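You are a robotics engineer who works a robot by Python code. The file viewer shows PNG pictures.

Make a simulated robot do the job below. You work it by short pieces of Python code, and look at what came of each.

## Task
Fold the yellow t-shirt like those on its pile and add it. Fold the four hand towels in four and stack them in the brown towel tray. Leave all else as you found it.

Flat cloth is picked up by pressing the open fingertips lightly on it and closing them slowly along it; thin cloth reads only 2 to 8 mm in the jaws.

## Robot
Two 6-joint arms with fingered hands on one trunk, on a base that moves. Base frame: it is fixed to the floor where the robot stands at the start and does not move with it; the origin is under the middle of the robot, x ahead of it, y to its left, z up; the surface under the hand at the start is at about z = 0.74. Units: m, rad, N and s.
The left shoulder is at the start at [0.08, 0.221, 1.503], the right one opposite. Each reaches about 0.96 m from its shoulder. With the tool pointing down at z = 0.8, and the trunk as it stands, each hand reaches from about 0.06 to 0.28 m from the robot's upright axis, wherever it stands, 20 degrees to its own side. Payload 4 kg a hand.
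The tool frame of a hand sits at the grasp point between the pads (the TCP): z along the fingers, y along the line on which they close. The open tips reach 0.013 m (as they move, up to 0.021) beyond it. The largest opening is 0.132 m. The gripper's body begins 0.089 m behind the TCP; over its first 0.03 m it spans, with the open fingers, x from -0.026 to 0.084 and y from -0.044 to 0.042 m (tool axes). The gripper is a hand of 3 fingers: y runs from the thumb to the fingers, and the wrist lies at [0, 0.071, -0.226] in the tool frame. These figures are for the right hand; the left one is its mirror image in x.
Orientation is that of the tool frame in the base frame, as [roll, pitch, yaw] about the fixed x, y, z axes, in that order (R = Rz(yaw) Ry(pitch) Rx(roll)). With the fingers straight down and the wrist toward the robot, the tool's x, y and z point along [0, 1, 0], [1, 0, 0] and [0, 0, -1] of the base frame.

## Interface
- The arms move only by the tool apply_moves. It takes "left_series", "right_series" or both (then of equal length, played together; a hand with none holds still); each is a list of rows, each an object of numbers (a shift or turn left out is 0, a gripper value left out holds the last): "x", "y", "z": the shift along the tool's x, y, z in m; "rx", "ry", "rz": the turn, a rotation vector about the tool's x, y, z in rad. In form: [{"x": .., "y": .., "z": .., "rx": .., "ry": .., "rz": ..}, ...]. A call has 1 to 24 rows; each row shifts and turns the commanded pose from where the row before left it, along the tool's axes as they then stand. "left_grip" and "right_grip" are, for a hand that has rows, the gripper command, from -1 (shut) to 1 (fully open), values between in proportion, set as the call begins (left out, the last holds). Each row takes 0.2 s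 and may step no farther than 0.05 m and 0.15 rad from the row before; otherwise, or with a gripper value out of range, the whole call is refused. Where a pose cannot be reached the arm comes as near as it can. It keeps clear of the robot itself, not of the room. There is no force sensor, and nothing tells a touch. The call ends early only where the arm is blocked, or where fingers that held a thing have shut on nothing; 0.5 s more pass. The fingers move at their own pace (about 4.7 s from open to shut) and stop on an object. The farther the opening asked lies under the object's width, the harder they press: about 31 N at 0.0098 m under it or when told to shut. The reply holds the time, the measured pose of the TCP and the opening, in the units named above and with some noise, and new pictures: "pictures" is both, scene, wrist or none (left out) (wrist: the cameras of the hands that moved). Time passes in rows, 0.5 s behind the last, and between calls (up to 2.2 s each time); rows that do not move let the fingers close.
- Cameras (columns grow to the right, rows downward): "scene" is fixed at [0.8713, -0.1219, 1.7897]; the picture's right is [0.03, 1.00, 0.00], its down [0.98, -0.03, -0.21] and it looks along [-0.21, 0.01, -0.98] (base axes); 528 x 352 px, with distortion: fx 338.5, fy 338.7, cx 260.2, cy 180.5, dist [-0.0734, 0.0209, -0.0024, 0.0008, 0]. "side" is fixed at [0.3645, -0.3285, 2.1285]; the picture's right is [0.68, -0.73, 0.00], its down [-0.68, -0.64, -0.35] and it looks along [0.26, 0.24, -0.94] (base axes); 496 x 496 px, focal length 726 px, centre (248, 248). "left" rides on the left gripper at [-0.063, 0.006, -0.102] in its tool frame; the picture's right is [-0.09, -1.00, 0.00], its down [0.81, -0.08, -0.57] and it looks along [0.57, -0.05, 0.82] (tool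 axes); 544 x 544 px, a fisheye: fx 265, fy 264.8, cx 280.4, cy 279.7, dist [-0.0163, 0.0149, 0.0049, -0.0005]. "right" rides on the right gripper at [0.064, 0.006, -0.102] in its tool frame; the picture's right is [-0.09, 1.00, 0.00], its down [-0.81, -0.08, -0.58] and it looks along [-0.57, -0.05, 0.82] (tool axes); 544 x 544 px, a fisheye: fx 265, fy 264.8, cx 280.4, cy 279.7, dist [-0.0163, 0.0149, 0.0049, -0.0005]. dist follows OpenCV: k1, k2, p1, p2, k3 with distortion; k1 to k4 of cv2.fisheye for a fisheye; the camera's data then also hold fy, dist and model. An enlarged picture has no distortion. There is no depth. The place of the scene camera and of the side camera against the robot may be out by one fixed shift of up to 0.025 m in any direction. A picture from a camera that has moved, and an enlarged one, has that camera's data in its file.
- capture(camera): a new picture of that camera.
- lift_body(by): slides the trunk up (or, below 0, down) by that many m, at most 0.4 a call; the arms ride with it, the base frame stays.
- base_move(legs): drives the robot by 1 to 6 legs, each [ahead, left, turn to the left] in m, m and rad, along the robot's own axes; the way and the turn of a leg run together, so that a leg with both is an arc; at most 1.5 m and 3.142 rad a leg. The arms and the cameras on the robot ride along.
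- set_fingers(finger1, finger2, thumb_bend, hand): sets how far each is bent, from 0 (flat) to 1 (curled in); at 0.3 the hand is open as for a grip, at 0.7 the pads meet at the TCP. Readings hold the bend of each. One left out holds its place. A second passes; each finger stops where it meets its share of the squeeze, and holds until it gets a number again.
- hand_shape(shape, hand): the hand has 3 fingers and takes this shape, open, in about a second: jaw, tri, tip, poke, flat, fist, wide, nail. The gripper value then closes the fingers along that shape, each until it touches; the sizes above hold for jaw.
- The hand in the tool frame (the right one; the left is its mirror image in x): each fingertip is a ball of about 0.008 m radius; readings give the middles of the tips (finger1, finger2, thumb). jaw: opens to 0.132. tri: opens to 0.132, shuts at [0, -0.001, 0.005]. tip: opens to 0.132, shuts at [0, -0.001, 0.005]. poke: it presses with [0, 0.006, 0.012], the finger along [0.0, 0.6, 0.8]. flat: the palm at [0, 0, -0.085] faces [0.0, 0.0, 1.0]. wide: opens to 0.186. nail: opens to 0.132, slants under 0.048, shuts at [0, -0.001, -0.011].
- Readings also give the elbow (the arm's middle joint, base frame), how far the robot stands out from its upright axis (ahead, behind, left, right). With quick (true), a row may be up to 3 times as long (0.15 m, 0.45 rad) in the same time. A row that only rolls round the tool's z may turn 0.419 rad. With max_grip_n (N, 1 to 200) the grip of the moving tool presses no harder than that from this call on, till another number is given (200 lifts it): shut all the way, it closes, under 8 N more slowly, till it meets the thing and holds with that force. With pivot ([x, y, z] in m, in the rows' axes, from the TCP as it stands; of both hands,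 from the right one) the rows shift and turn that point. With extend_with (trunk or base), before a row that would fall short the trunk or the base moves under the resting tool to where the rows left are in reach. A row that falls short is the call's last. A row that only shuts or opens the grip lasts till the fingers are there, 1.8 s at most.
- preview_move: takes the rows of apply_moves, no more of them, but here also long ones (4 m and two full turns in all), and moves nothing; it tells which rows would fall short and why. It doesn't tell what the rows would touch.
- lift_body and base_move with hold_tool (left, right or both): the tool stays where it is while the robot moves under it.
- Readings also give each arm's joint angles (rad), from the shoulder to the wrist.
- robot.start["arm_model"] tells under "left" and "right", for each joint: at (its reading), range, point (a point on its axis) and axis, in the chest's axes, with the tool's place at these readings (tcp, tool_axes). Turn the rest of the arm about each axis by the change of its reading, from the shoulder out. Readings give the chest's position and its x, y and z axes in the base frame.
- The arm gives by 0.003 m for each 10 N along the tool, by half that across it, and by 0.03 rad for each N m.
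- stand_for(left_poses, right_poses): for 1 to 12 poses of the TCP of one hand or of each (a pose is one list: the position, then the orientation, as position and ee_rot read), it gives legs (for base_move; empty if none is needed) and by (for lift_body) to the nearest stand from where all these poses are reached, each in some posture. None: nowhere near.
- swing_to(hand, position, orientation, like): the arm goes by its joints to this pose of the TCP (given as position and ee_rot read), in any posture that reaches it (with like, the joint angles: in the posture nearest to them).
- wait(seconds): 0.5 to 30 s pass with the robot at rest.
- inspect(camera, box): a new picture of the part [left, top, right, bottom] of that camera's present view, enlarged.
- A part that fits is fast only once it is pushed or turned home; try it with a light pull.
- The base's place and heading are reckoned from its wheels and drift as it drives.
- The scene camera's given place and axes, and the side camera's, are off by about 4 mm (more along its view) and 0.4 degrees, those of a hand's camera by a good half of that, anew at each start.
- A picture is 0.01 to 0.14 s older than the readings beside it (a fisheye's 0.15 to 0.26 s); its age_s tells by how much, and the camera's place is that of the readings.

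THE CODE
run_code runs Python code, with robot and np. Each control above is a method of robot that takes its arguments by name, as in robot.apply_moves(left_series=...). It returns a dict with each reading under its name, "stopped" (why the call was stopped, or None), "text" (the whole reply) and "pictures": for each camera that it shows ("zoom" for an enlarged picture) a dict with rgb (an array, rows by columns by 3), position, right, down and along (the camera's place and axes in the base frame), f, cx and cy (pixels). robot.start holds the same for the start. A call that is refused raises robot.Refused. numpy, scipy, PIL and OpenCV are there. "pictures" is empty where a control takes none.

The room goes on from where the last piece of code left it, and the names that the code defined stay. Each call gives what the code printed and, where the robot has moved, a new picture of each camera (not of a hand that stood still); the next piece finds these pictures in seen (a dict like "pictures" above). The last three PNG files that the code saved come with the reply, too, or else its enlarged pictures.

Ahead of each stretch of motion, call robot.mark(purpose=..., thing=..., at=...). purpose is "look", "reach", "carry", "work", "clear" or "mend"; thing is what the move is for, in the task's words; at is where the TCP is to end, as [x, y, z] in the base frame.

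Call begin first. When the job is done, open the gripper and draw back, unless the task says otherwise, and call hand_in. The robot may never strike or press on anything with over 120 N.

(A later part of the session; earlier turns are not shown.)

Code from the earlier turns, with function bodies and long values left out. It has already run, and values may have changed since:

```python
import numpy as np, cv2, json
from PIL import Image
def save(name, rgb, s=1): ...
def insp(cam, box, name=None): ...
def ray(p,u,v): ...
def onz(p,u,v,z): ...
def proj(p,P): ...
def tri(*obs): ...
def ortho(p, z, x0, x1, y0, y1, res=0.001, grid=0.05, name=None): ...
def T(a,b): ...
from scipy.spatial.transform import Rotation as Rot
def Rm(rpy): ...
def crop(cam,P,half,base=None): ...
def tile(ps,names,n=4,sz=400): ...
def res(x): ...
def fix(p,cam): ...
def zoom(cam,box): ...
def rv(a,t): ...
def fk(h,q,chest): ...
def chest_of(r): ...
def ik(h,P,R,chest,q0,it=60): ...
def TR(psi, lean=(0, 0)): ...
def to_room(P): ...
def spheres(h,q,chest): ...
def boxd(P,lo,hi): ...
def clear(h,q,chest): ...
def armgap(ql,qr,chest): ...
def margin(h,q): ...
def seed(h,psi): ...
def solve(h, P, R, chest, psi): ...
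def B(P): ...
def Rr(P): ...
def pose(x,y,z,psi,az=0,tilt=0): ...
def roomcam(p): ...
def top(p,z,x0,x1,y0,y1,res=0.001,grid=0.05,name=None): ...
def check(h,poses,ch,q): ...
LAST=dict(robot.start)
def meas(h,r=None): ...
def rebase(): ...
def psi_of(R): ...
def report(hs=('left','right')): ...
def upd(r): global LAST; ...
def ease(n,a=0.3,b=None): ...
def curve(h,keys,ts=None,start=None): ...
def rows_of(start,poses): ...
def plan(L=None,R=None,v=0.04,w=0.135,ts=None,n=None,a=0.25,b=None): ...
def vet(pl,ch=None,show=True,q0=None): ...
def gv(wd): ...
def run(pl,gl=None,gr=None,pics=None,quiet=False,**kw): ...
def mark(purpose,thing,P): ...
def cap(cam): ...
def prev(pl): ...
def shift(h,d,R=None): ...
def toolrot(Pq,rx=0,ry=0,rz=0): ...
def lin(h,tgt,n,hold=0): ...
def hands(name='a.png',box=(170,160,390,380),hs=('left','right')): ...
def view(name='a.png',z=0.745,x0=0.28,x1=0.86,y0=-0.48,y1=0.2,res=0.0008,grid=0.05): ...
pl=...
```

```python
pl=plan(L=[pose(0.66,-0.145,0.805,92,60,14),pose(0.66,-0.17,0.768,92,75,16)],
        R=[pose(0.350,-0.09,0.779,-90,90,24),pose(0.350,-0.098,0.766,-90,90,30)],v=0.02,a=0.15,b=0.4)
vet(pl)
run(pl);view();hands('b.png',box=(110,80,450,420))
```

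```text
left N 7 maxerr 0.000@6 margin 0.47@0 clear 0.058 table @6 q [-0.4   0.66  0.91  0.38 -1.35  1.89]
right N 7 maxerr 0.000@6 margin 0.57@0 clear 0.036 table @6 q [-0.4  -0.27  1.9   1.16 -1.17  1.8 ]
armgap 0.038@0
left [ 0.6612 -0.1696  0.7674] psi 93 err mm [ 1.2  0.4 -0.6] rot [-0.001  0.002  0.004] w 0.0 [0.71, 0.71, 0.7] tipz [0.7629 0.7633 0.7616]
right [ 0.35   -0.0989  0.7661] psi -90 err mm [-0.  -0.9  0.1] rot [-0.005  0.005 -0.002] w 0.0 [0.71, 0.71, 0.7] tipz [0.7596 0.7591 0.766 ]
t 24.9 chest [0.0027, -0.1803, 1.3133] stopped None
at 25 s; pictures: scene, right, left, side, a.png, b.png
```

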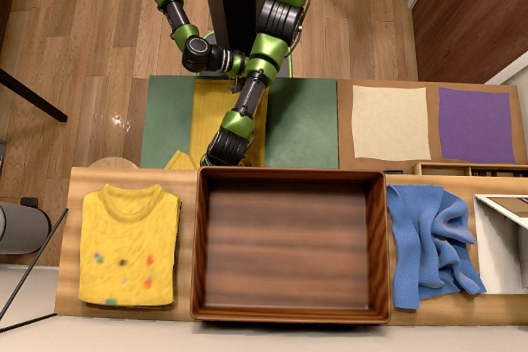

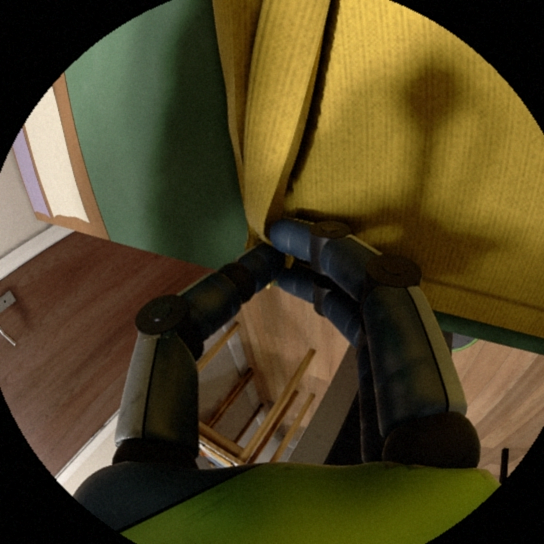

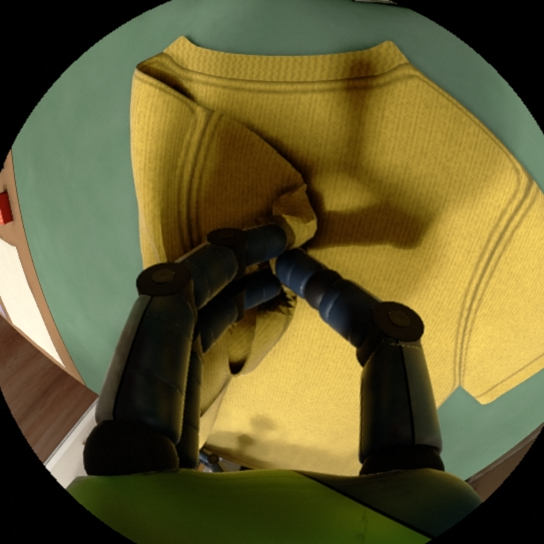

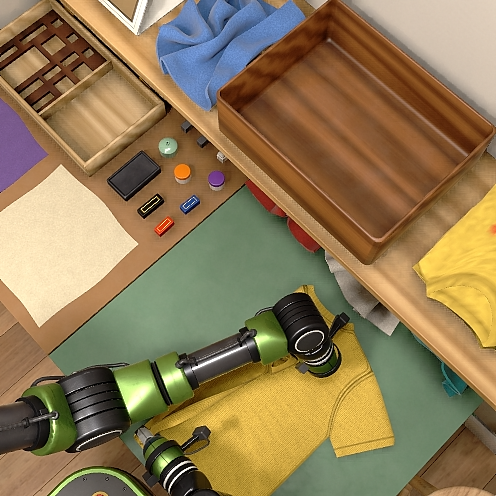

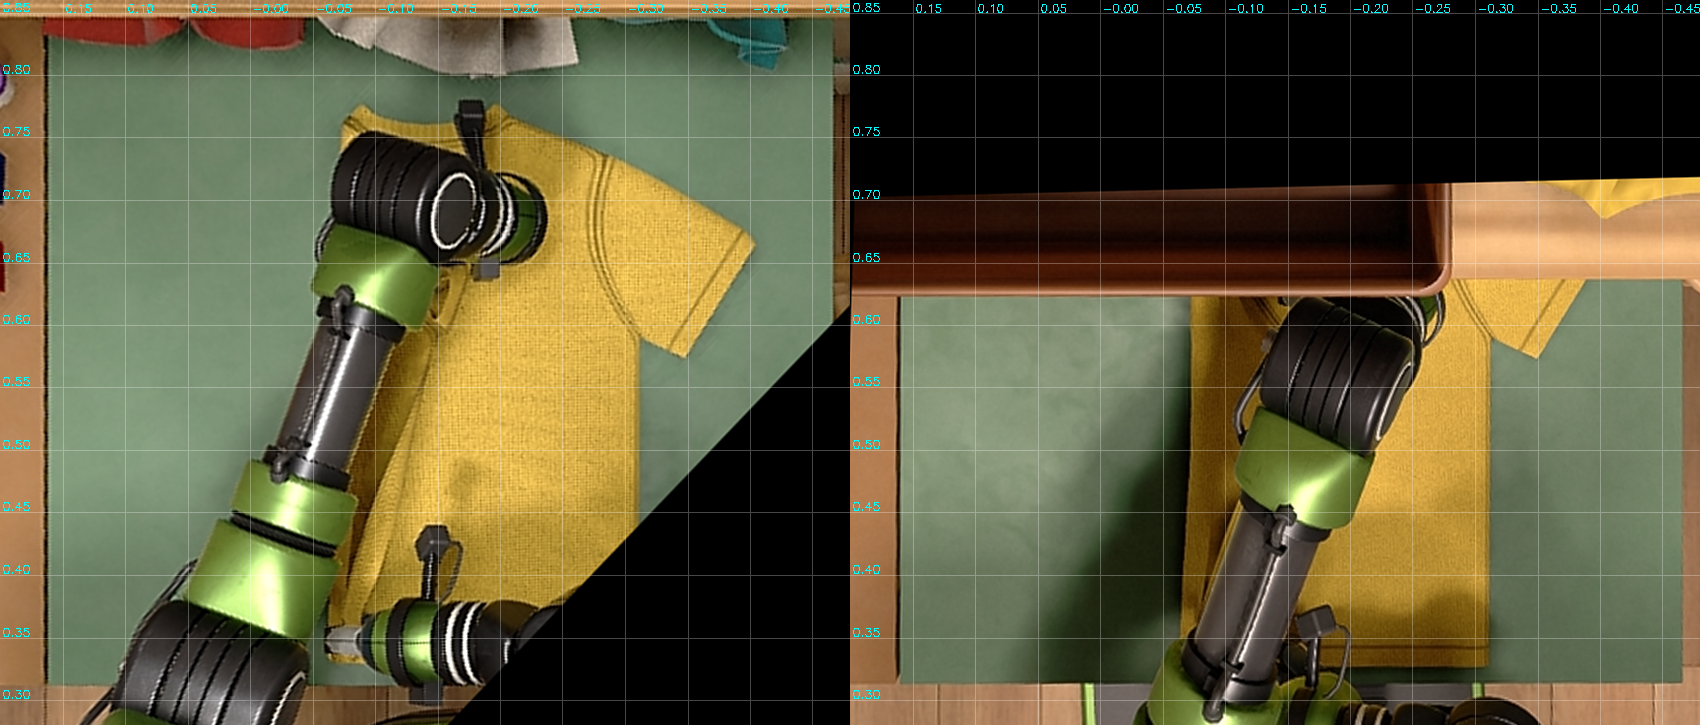

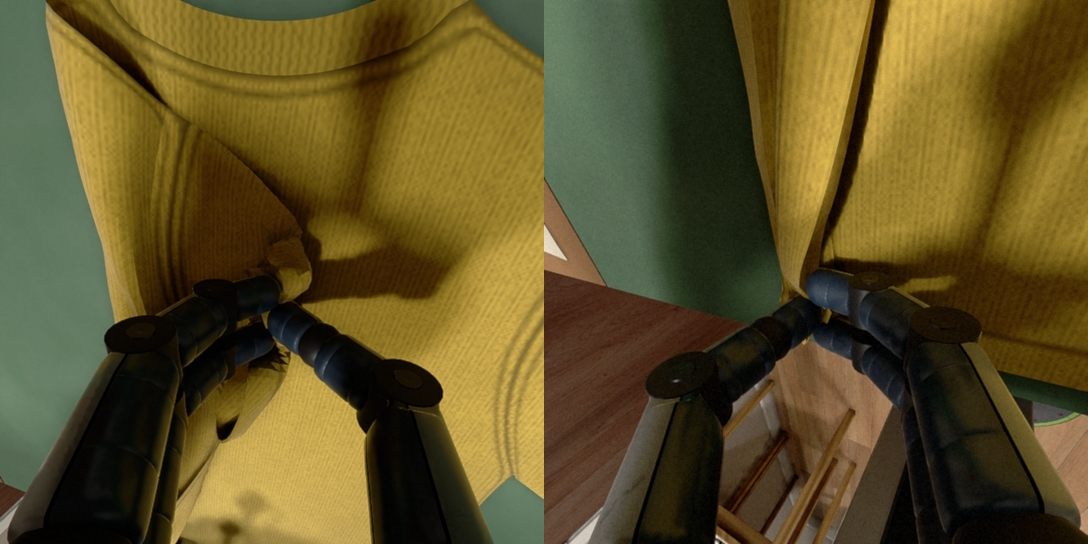

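```python
mark('mend','yellow t-shirt',pose(0.66,-0.135,0.768,92))
pl=plan(L=[pose(0.663,-0.135,0.808,92,60,14),pose(0.664,-0.09,0.832,92,30,12)],
        R=[pose(0.349,-0.088,0.781,-90,90,24),pose(0.348,-0.07,0.788,-90,90,18)],v=0.025,a=0.3,b=0.3)
vet(pl)
run(pl);view()
```

```text
left N 6 maxerr 0.000@5 margin 0.46@5 clear 0.055 shelf @2 q [-0.21  0.5   1.35  0.55 -1.55  1.77]
right N 6 maxerr 0.000@5 margin 0.58@4 clear 0.040 table @0 q [-0.6  -0.18  1.98  0.82 -1.19  2.15]
armgap 0.044@5
left [ 0.6649 -0.0894  0.8316] psi 93 err mm [ 0.9  0.6 -0.4] rot [-0.002 -0.001  0.005] w 0.0 [0.71, 0.71, 0.7] tipz [0.8294 0.8255 0.827 ]
right [ 0.3479 -0.0696  0.7879] psi -90 err mm [-0.1  0.4 -0.1] rot [-0.002  0.003 -0.003] w 0.0 [0.71, 0.71, 0.7] tipz [0.7817 0.7812 0.7863]
t 26.6 chest [0.0027, -0.1798, 1.3133] stopped None
at 27 s; pictures: scene, right, left, side, a.png
```

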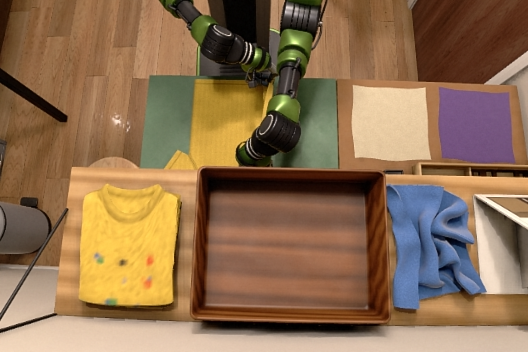

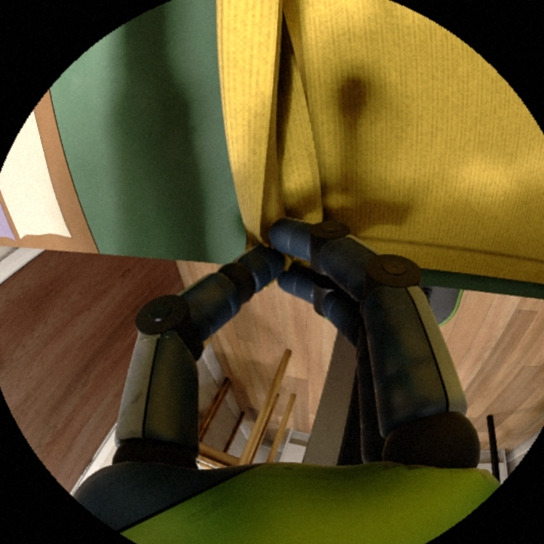

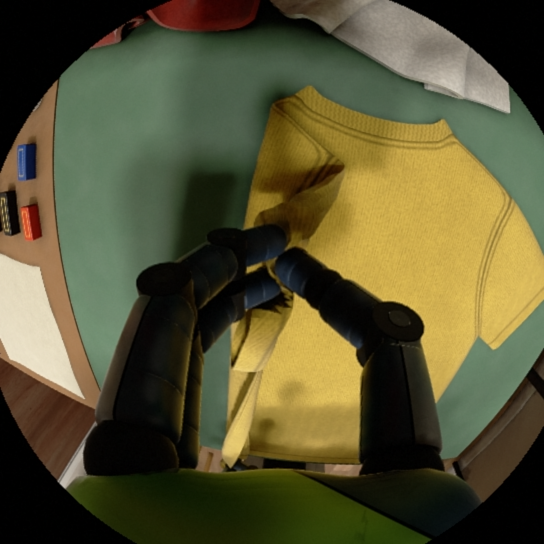

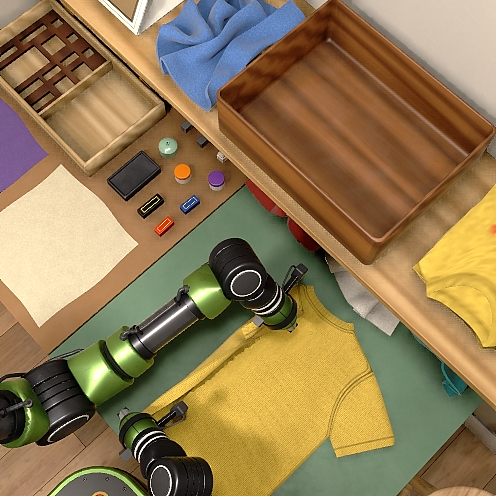

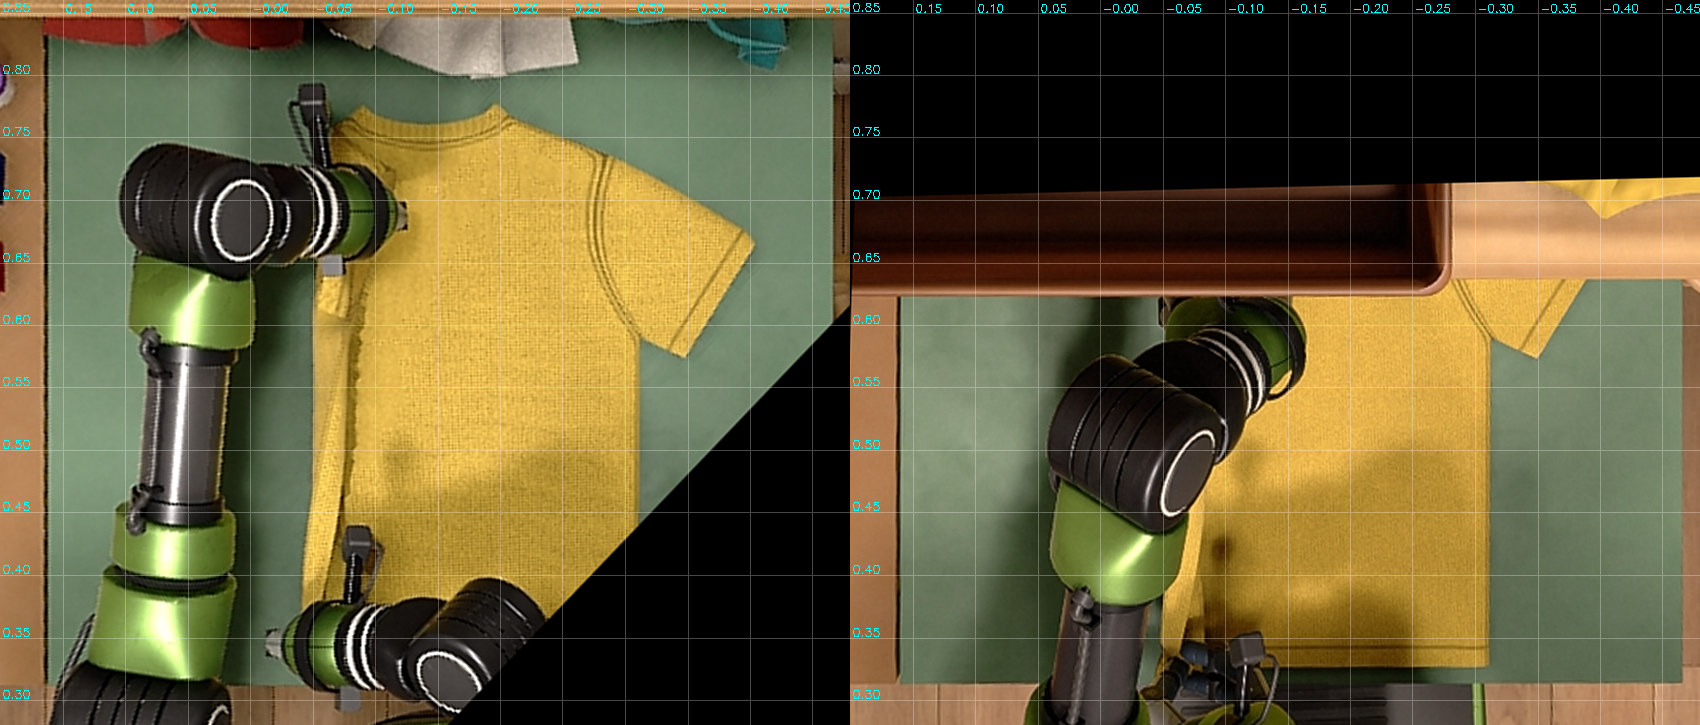

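```python
pl=plan(L=[pose(0.668,-0.04,0.846,92,10,12),pose(0.666,-0.095,0.822,92,30,12),pose(0.664,-0.138,0.768,92,60,12)],
        R=[pose(0.348,-0.068,0.787,-90,90,18),pose(0.349,-0.076,0.78,-90,90,22),pose(0.349,-0.085,0.765,-90,90,28)],v=0.022,a=0.2,b=0.3)
vet(pl)
run(pl);view()
```

```text
left N 15 maxerr 0.000@13 margin 0.39@4 clear 0.057 shelf @2 q [-0.32  0.59  1.03  0.47 -1.38  1.8 ]
right N 15 maxerr 0.000@9 margin 0.59@0 clear 0.037 table @14 q [-0.46 -0.25  1.9   1.1  -1.13  1.86]
armgap 0.046@0
left [ 0.6653 -0.1379  0.7678] psi 93 err mm [ 1.3  0.1 -0.2] rot [-0.005 -0.005  0.004] w 0.0 [0.71, 0.71, 0.7] tipz [0.7644 0.7628 0.7626]
right [ 0.3492 -0.0858  0.7651] psi -90 err mm [ 0.2 -0.8  0.1] rot [-0.005  0.003 -0.001] w 0.0 [0.71, 0.71, 0.7] tipz [0.7586 0.7581 0.7648]
t 30.1 chest [0.0025, -0.1801, 1.3134] stopped None
at 31 s; pictures: scene, right, left, side, a.png
```

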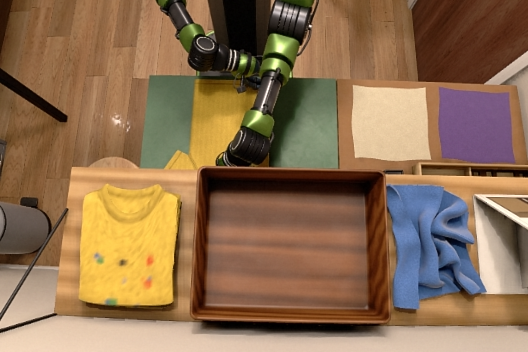

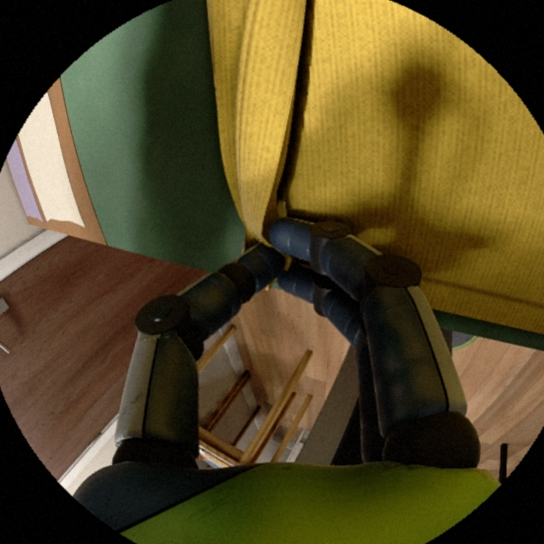

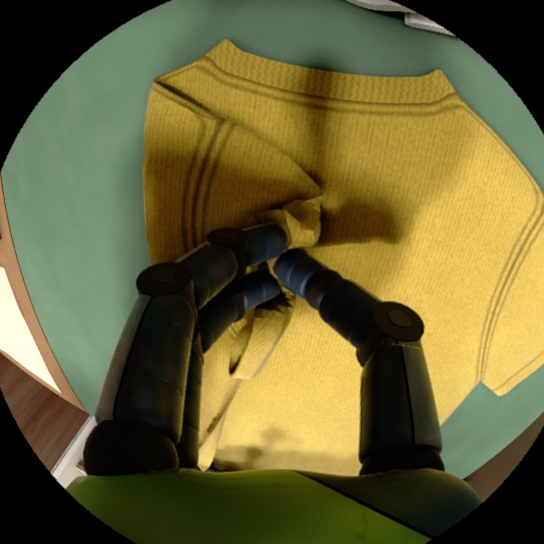

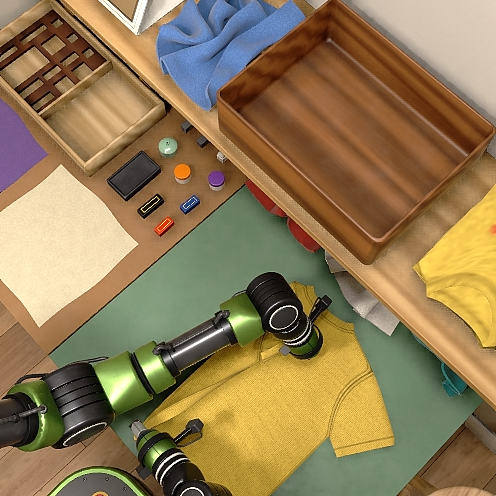

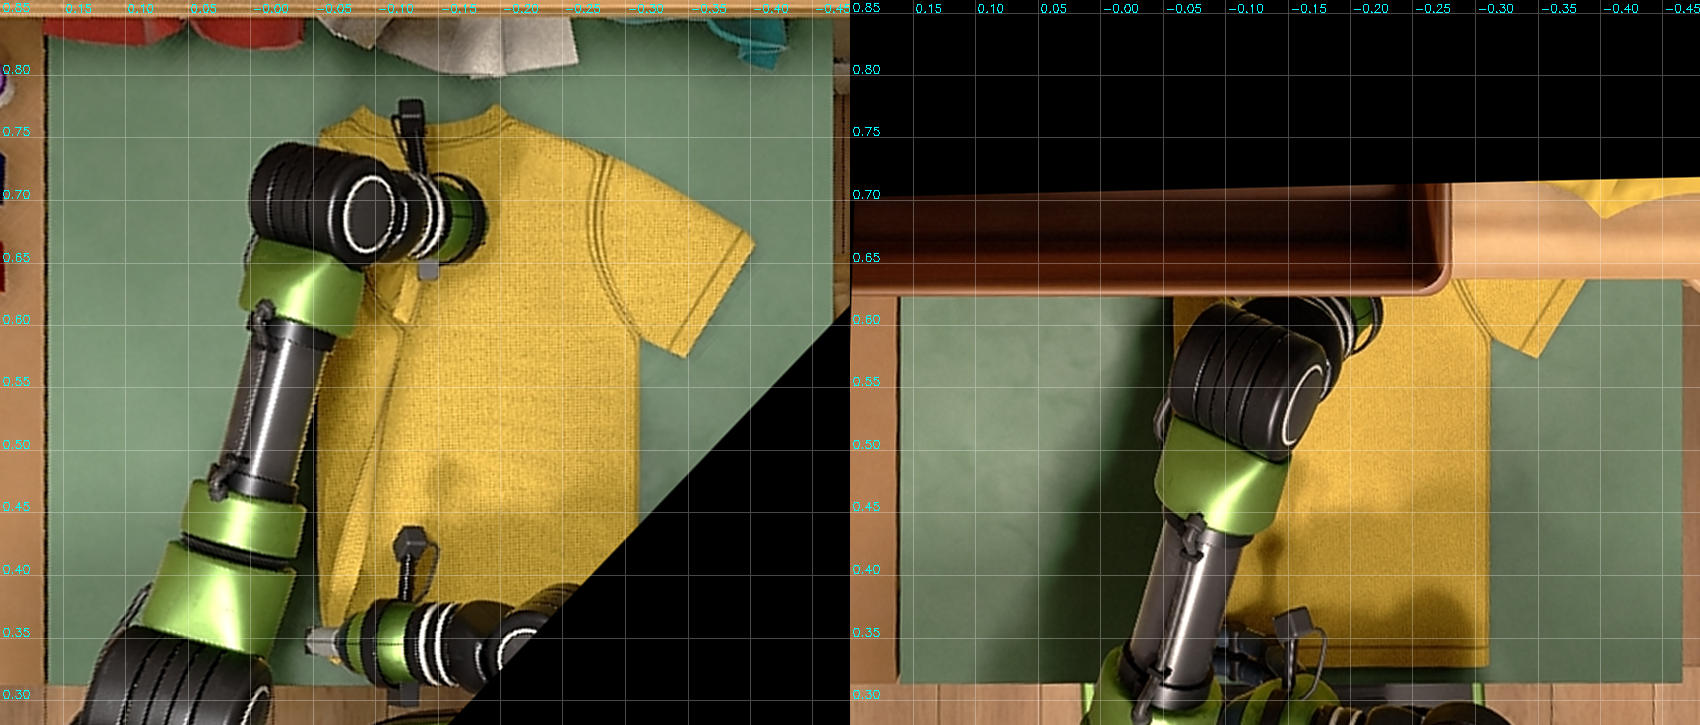

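```python
mark('clear','yellow t-shirt',pose(0.664,-0.17,0.80,92))
pl=plan(L=[shift('left',[0,-0.006,0.002]),shift('left',[0,-0.025,0.012])],R=[shift('right',[0,-0.006,0.002]),shift('right',[0,-0.025,0.012])],n=5,ts=[1,2],a=0.3,b=0.01)
run(pl,gl=0.03,gr=0.03,quiet=True)
pl=plan(L=[pose(0.60,-0.18,0.83,92,60,5),pose(0.45,-0.16,0.84,90),pose(0.36,-0.24,0.81,90)],R=[pose(0.36,-0.2,0.82,-90,90,15),pose(0.47,-0.38,0.83,-88),pose(0.645,-0.365,0.81,-85)],v=0.045)
vet(pl)
```

```text
left N 18 maxerr 0.000@16 margin 0.28@10 clear 0.068 shelf @2 q [-0.7  -0.03  2.    0.54 -1.51  2.31]
right N 18 maxerr 0.006@10 margin 0.00@9 clear 0.038 shelf @17 q [ 0.12  0.5   1.28  0.72 -1.83  1.58]
armgap 0.066@1
at 33 s; pictures: scene, right, left, side
```

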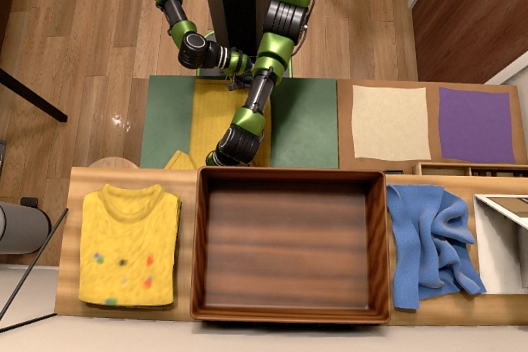

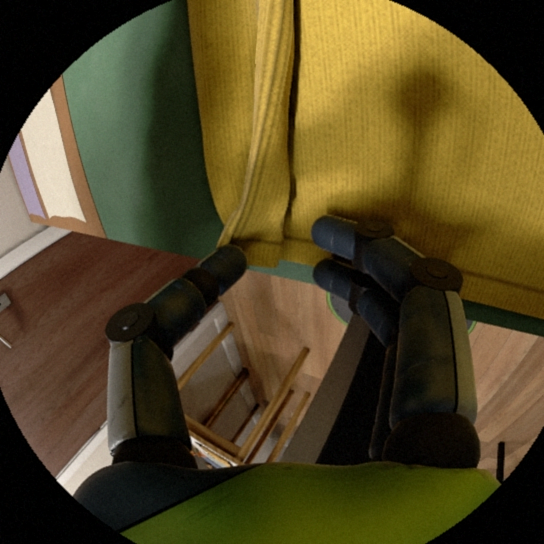

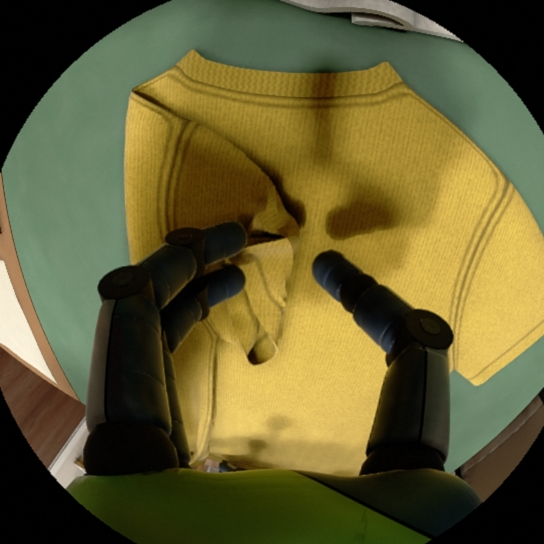

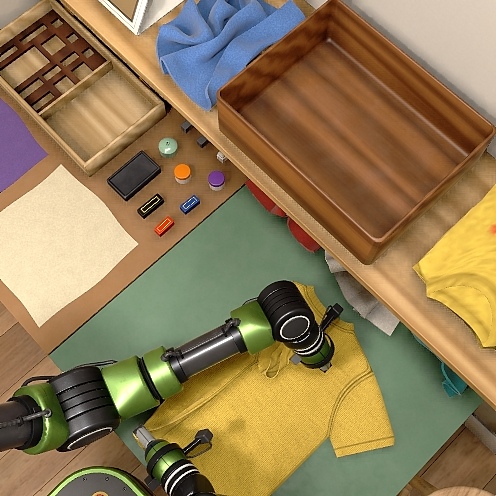

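```python
report()
hands('a.png',box=(150,120,400,420))
z=zoom('side',[120,270,350,480]);top(z,0.747,0.3,0.8,-0.25,0.0,res=0.0005,grid=0.02,name='b.png')
a=top(cap('left'),0.749,0.5,0.8,-0.25,0.0,res=0.0005,grid=0.02);b=top(cap('right'),0.749,0.28,0.58,-0.25,0.0,res=0.0005,grid=0.02)
Image.fromarray(np.hstack([a,b])).save('c.png')
```

```text
left [ 0.6654 -0.1628  0.7795] psi 93 err mm [ 1.4  0.2 -0.5] rot [-0.005 -0.005  0.004] w 0.031 [0.61, 0.61, 0.6] tipz [0.7794 0.7775 0.7714]
right [ 0.3487 -0.1101  0.7769] psi -90 err mm [-0.3 -0.1 -0.1] rot [-0.003  0.003 -0.001] w 0.0299 [0.61, 0.61, 0.61] tipz [0.7617 0.7607 0.7847]
t 32.8 chest [0.0025, -0.1804, 1.3133] stopped None
Traceback (most recent call last):
  File "code26", line 6, in <module>
    Image.fromarray(np.hstack([a,b])).save('c.png')
                    ~~~~~~~~~^^^^^^^
ValueError: all the input array dimensions except for the concatenation axis must match exactly, but along dimension 0, the array at index 0 has size 601 and the array at index 1 has size 600
at 33 s; pictures: a.png, b.png
```

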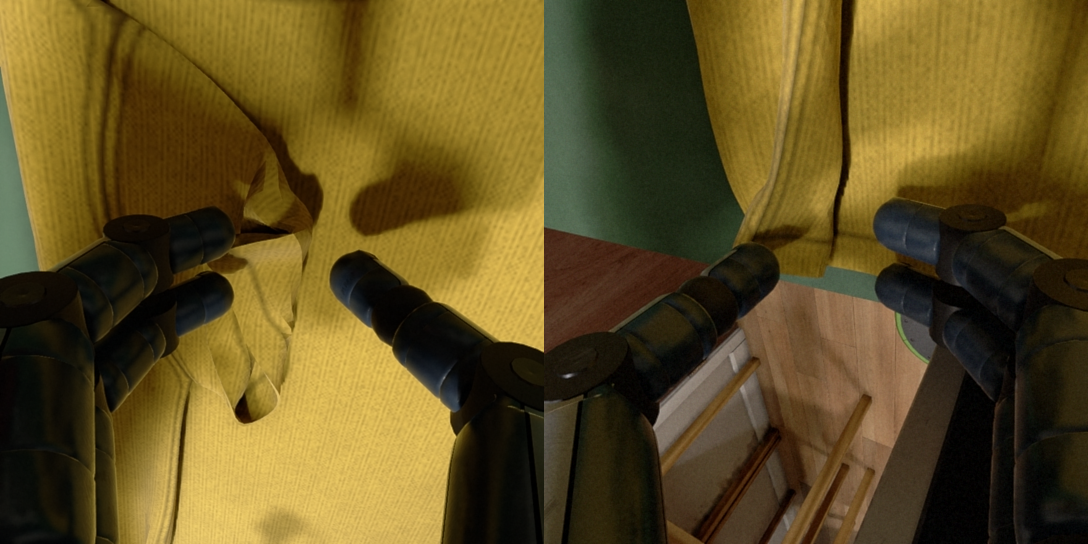

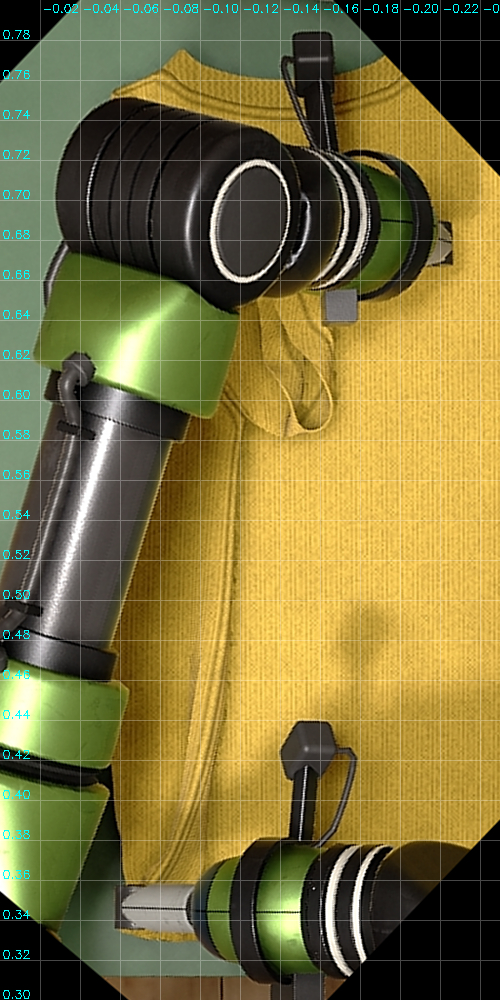

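```python
def hs(*ims):
    H=max(i.shape[0] for i in ims);return np.hstack([np.pad(i,((0,H-i.shape[0]),(0,4),(0,0))) for i in ims])
def put(name,*ims): Image.fromarray(hs(*ims)).save(name)
zl=insp('left',(100,100,440,440));zr=insp('right',(130,40,430,340));zc=zoom('scene',[215,65,295,120])
put('a.png',top(zl,0.749,0.55,0.75,-0.22,-0.03,res=0.0004,grid=0.02),top(zr,0.749,0.3,0.5,-0.18,-0.02,res=0.0004,grid=0.02),top(zc,0.749,0.3,0.5,-0.18,-0.02,res=0.0004,grid=0.02))
print(Rr(zl['position']),Rr(zr['position']),Rr(zc['position']),Rr(z['position']))
```

```text
[ 0.7173 -0.1734  0.8883] [ 0.4124 -0.1628  0.8642] [ 0.8827 -0.083   1.7742] [ 0.3869 -0.313   2.1115]
at 33 s; pictures: a.png
```

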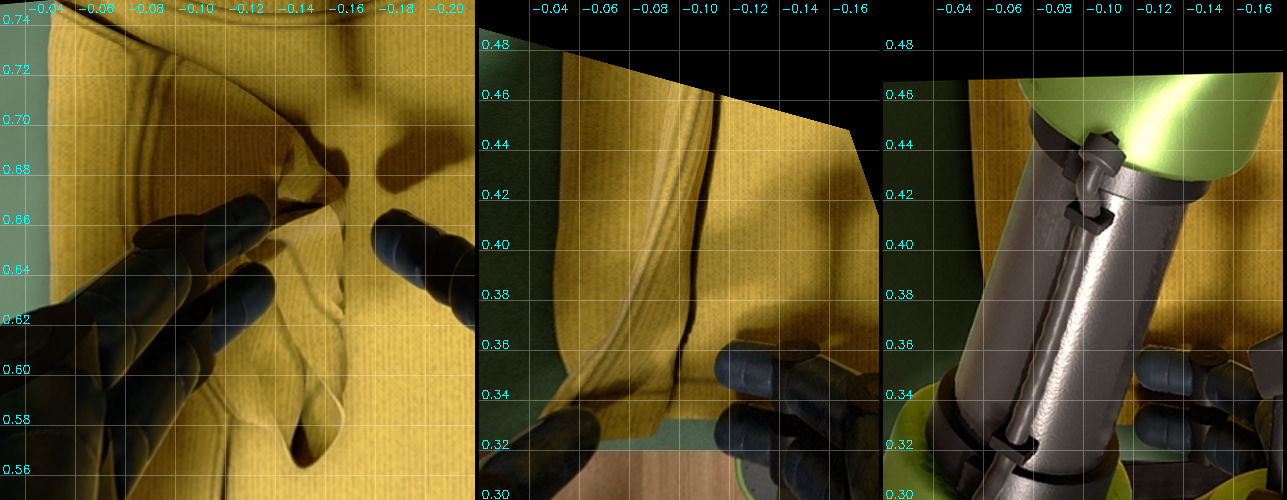

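```python
def at_tip(x,y,z,psi,az=0,tilt=0,off=(0,0.0235,0.005)):
    P,R=pose(x,y,z,psi,az,tilt);return (P-R@np.array(off),R)
mark('mend','yellow t-shirt',at_tip(0.652,-0.205,0.762,90,-90,10))
pl=plan(L=[at_tip(0.657,-0.112,0.782,90,-60,4),at_tip(0.652,-0.10,0.762,90,-80,10),at_tip(0.652,-0.125,0.7595,90,-80,10),at_tip(0.652,-0.19,0.7595,90,-80,10),at_tip(0.648,-0.215,0.785,90,-80,8)],
        R=[pose(0.36,-0.17,0.81,-90,90,22),pose(0.40,-0.26,0.82,-90,60,14),pose(0.44,-0.32,0.82,-90,30,10),pose(0.52,-0.38,0.82,-88,0,8),pose(0.56,-0.39,0.82,-88,0,6)],ts=[1,2,2.8,4.6,5.5],v=0.03)
vet(pl)
```

```text
left N 26 maxerr 0.000@2 margin 0.52@7 clear 0.054 table @13 q [-0.36  0.63  0.97  0.8  -1.35  1.79]
right N 26 maxerr 0.000@21 margin 0.12@22 clear 0.050 table @0 q [ 0.2   0.21  1.74  0.75 -1.89  1.62]
armgap 0.068@0
at 33 s; pictures: none, as the robot has not moved
```

```python
run(pl);view()
put('b.png',top(cap('left'),0.749,0.5,0.8,-0.3,0.0,res=0.0005,grid=0.02),top(cap('right'),0.745,0.5,0.8,-0.45,-0.2,res=0.0005,grid=0.02))
```

```text
left [ 0.6502 -0.2377  0.792 ] psi 90 err mm [ 2.4 -0.1 -1.2] rot [-0.004 -0.004  0.005] w 0.031 [0.61, 0.61, 0.6] tipz [0.7837 0.7837 0.7913]
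right [ 0.5604 -0.3904  0.8197] psi -88 err mm [ 0.4 -0.4 -0.3] rot [ 0.    -0.     0.001] w 0.0298 [0.61, 0.61, 0.61] tipz [0.816  0.8124 0.8158]
t 39.3 chest [0.0036, -0.1807, 1.3133] stopped None
at 39 s; pictures: scene, right, left, side, a.png, b.png
```

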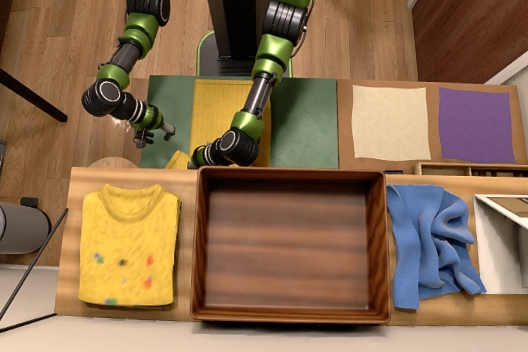

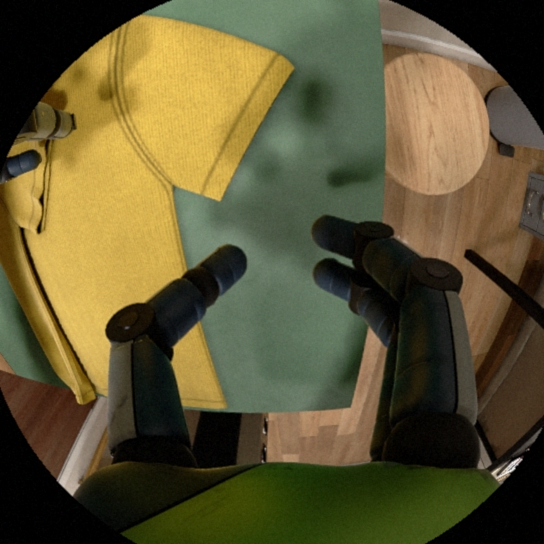

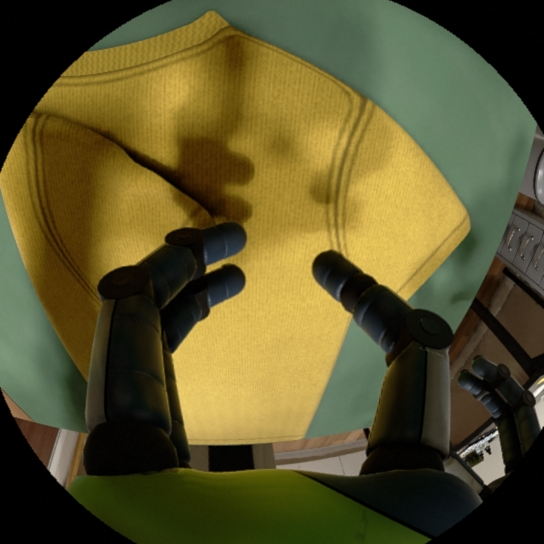

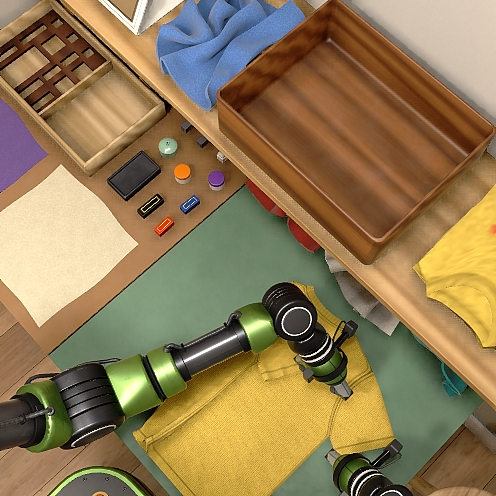

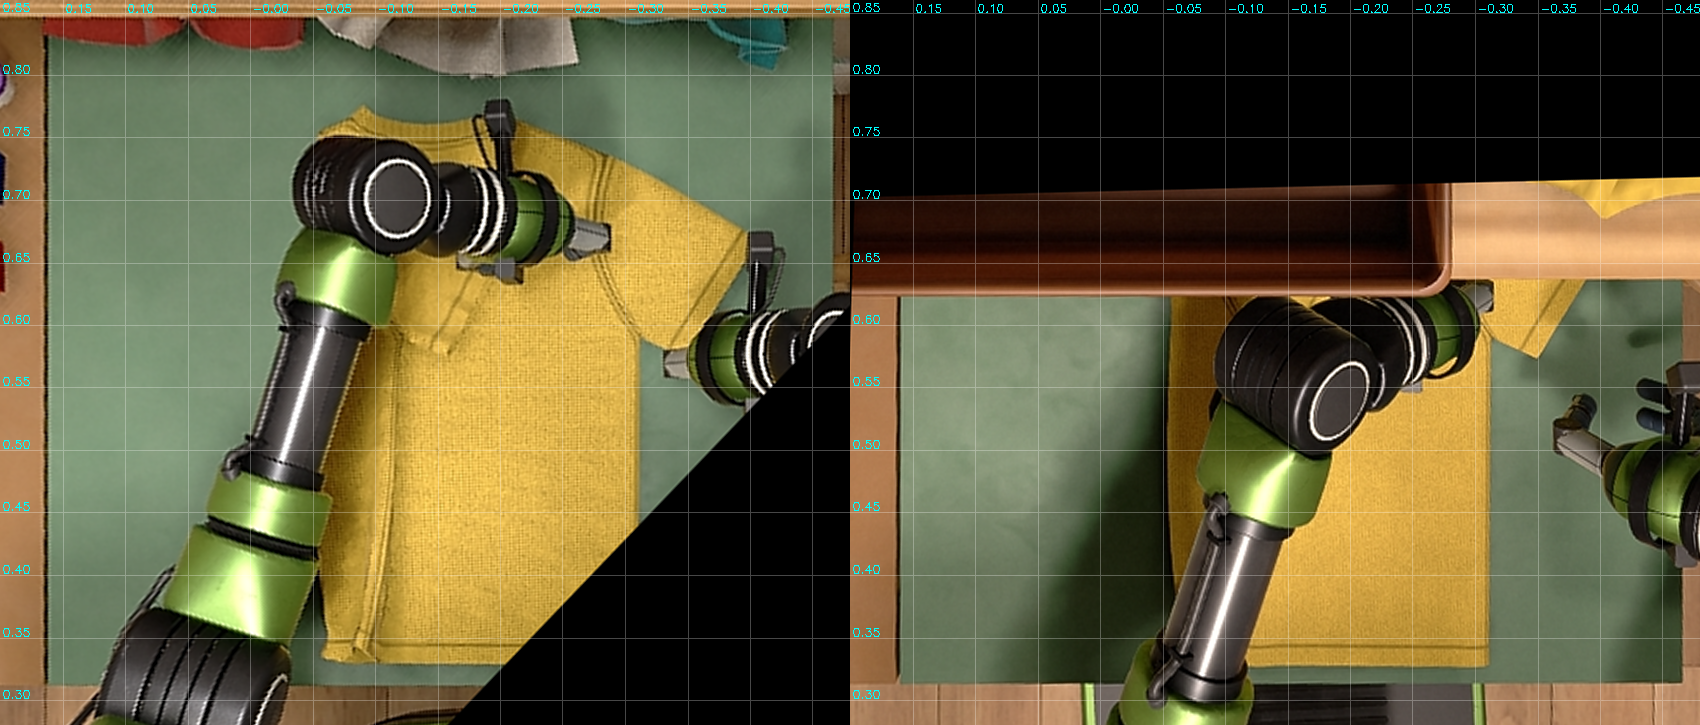

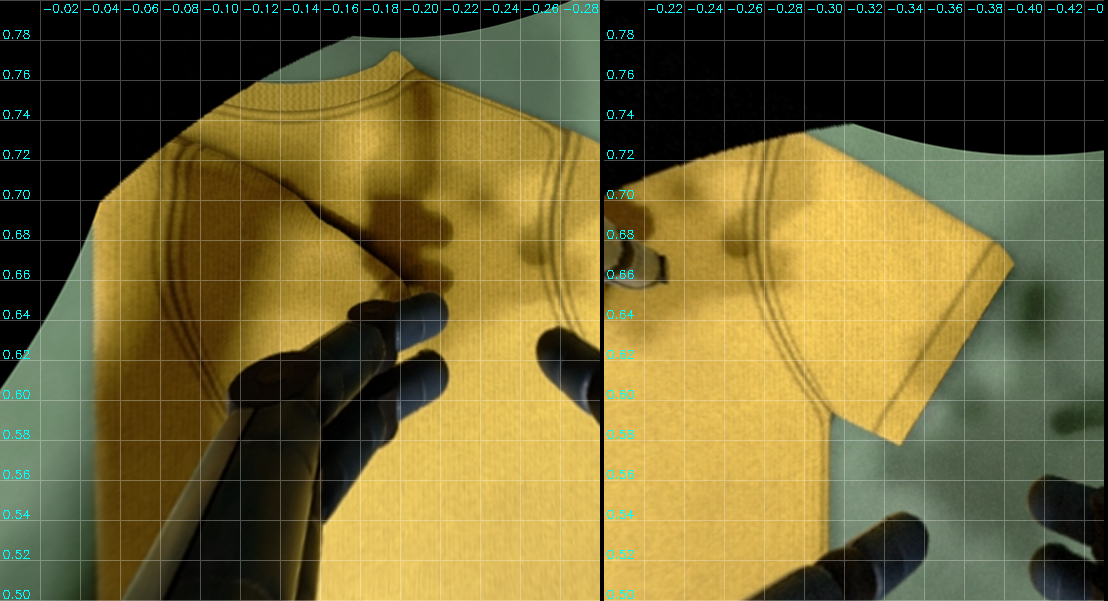

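```python
pl1=plan(L=[at_tip(0.50,-0.11,0.80,90,-80,6),at_tip(0.365,-0.062,0.778,90,-90,8),at_tip(0.352,-0.078,0.7605,90,-90,8)],
        R=[pose(0.6,-0.385,0.812,-88,0,4),pose(0.64,-0.378,0.80,-86,0,2),pose(0.655,-0.372,0.79,-85)],ts=[1,2,2.6],v=0.04,b=0.35)
vet(pl1)
mark('mend','yellow t-shirt',at_tip(0.352,-0.14,0.7595,90,-90,8))
run(pl1,gl=0.024,gr=0.024,quiet=True)
pl=plan(L=[at_tip(0.352,-0.135,0.7595,90,-90,8),pose(0.353,-0.24,0.785,90,-90,4),pose(0.353,-0.286,0.772,90)],
        R=[pose(0.657,-0.371,0.785,-85),pose(0.659,-0.37,0.778,-85),pose(0.66,-0.37,0.772,-85)],ts=[1.2,2.2,3],v=0.025,b=0.35)
vet(pl)
mark('reach','yellow t-shirt',pose(0.353,-0.286,0.755,90))
run(pl);view()
def marks(p,hs_,z):
    pass
put('b.png',top(cap('left'),0.745,0.28,0.48,-0.36,-0.04,res=0.0005,grid=0.02),top(cap('right'),0.745,0.55,0.75,-0.45,-0.25,res=0.0005,grid=0.02))
```

```text
left N 17 maxerr 0.000@12 margin 0.31@9 clear 0.056 table @16 q [-0.21 -0.27  2.07  0.82 -1.61  1.85]
right N 17 maxerr 0.000@6 margin 0.12@0 clear 0.041 shelf @16 q [ 0.13  0.52  1.18  0.7  -1.78  1.53]
armgap 0.109@1
left N 17 maxerr 0.000@13 margin 0.40@0 clear 0.055 table @5 q [-0.81  0.01  1.84  0.5  -1.36  2.34]
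right N 17 maxerr 0.000@16 margin 0.23@0 clear 0.041 shelf @0 q [ 0.13  0.54  1.09  0.7  -1.73  1.49]
armgap 0.060@16
left [ 0.3555 -0.287   0.7715] psi 90 err mm [ 2.5 -1.  -0.5] rot [-0.006  0.002  0.002] w 0.0231 [0.62, 0.62, 0.63] tipz [0.7653 0.7653 0.7677]
right [ 0.6602 -0.3707  0.771 ] psi -85 err mm [ 0.2 -0.7 -1. ] rot [-0.002 -0.     0.001] w 0.0236 [0.63, 0.63, 0.63] tipz [0.765  0.7666 0.7672]
t 46.8 chest [0.0029, -0.1806, 1.3133] stopped None
at 47 s; pictures: scene, right, left, side, a.png, b.png
```

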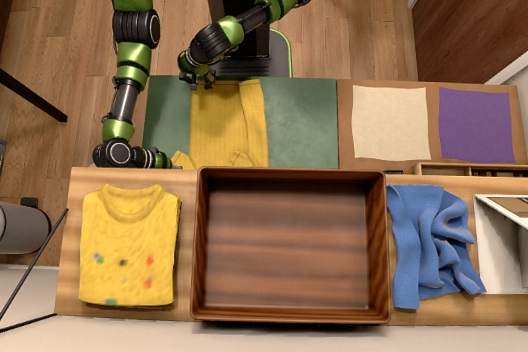

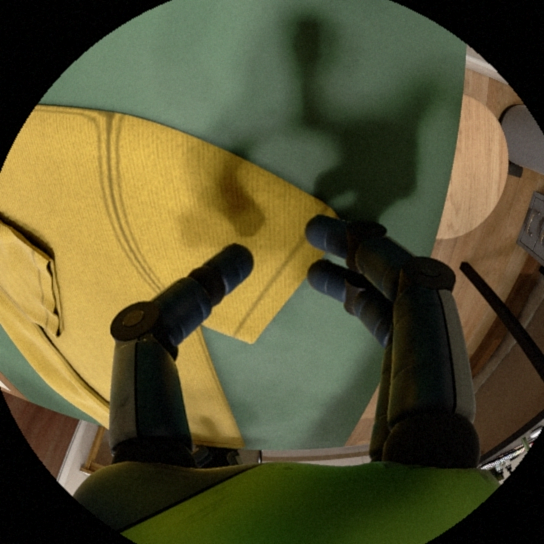

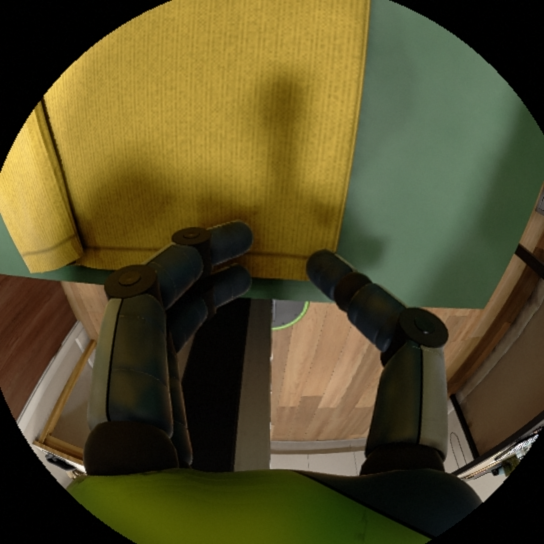

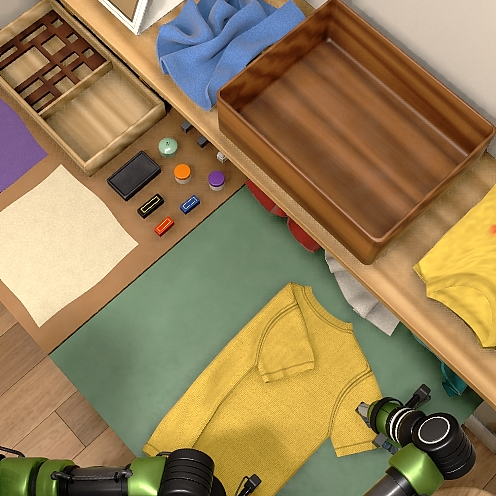

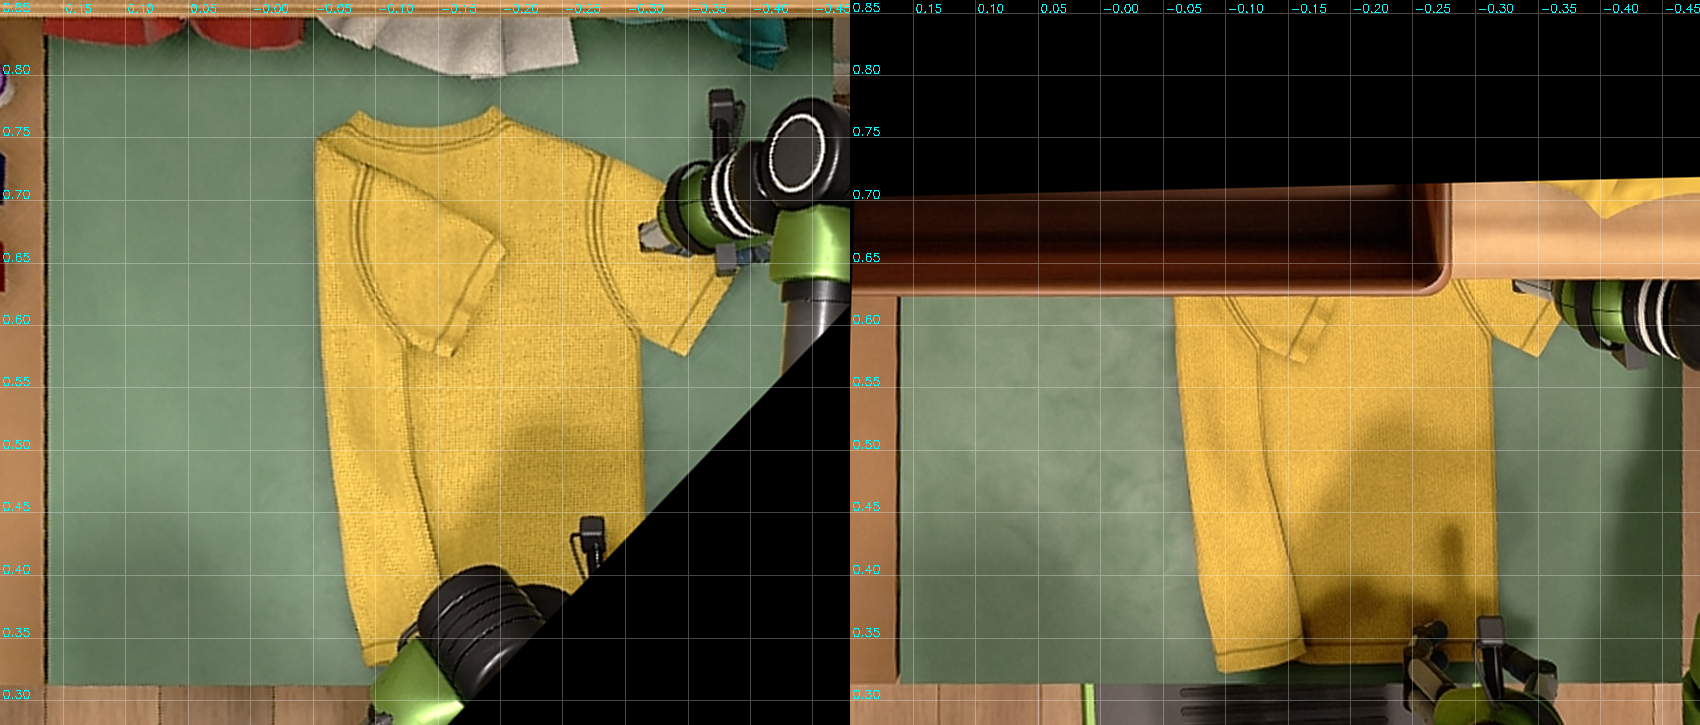

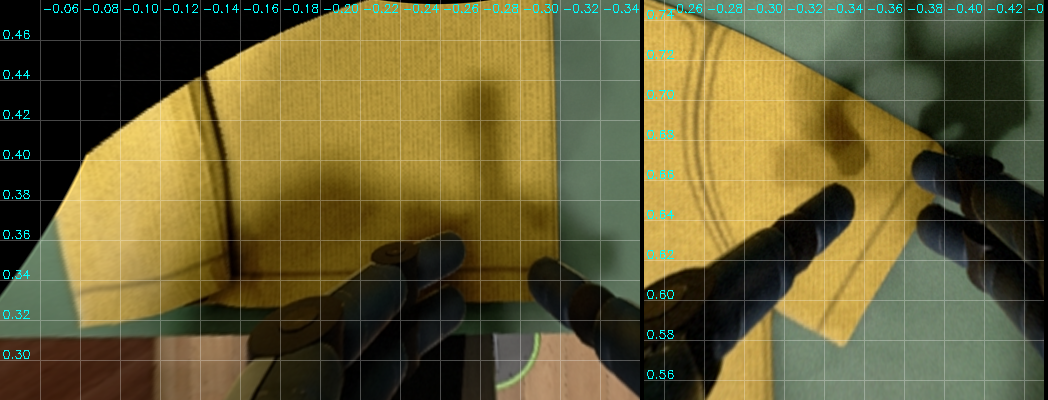

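```python
zl=insp('left',(0,150,150,300));zc=zoom('scene',[225,70,280,115]);zr=insp('right',(0,300,170,470))
put('a.png',zl['rgb'],cv2.resize(zc['rgb'],None,fx=1.5,fy=1.5,interpolation=cv2.INTER_CUBIC))
put('b.png',zr['rgb'],zoom('side',[130,400,210,480])['rgb'])
```

```text
at 47 s; pictures: a.png, b.png
```

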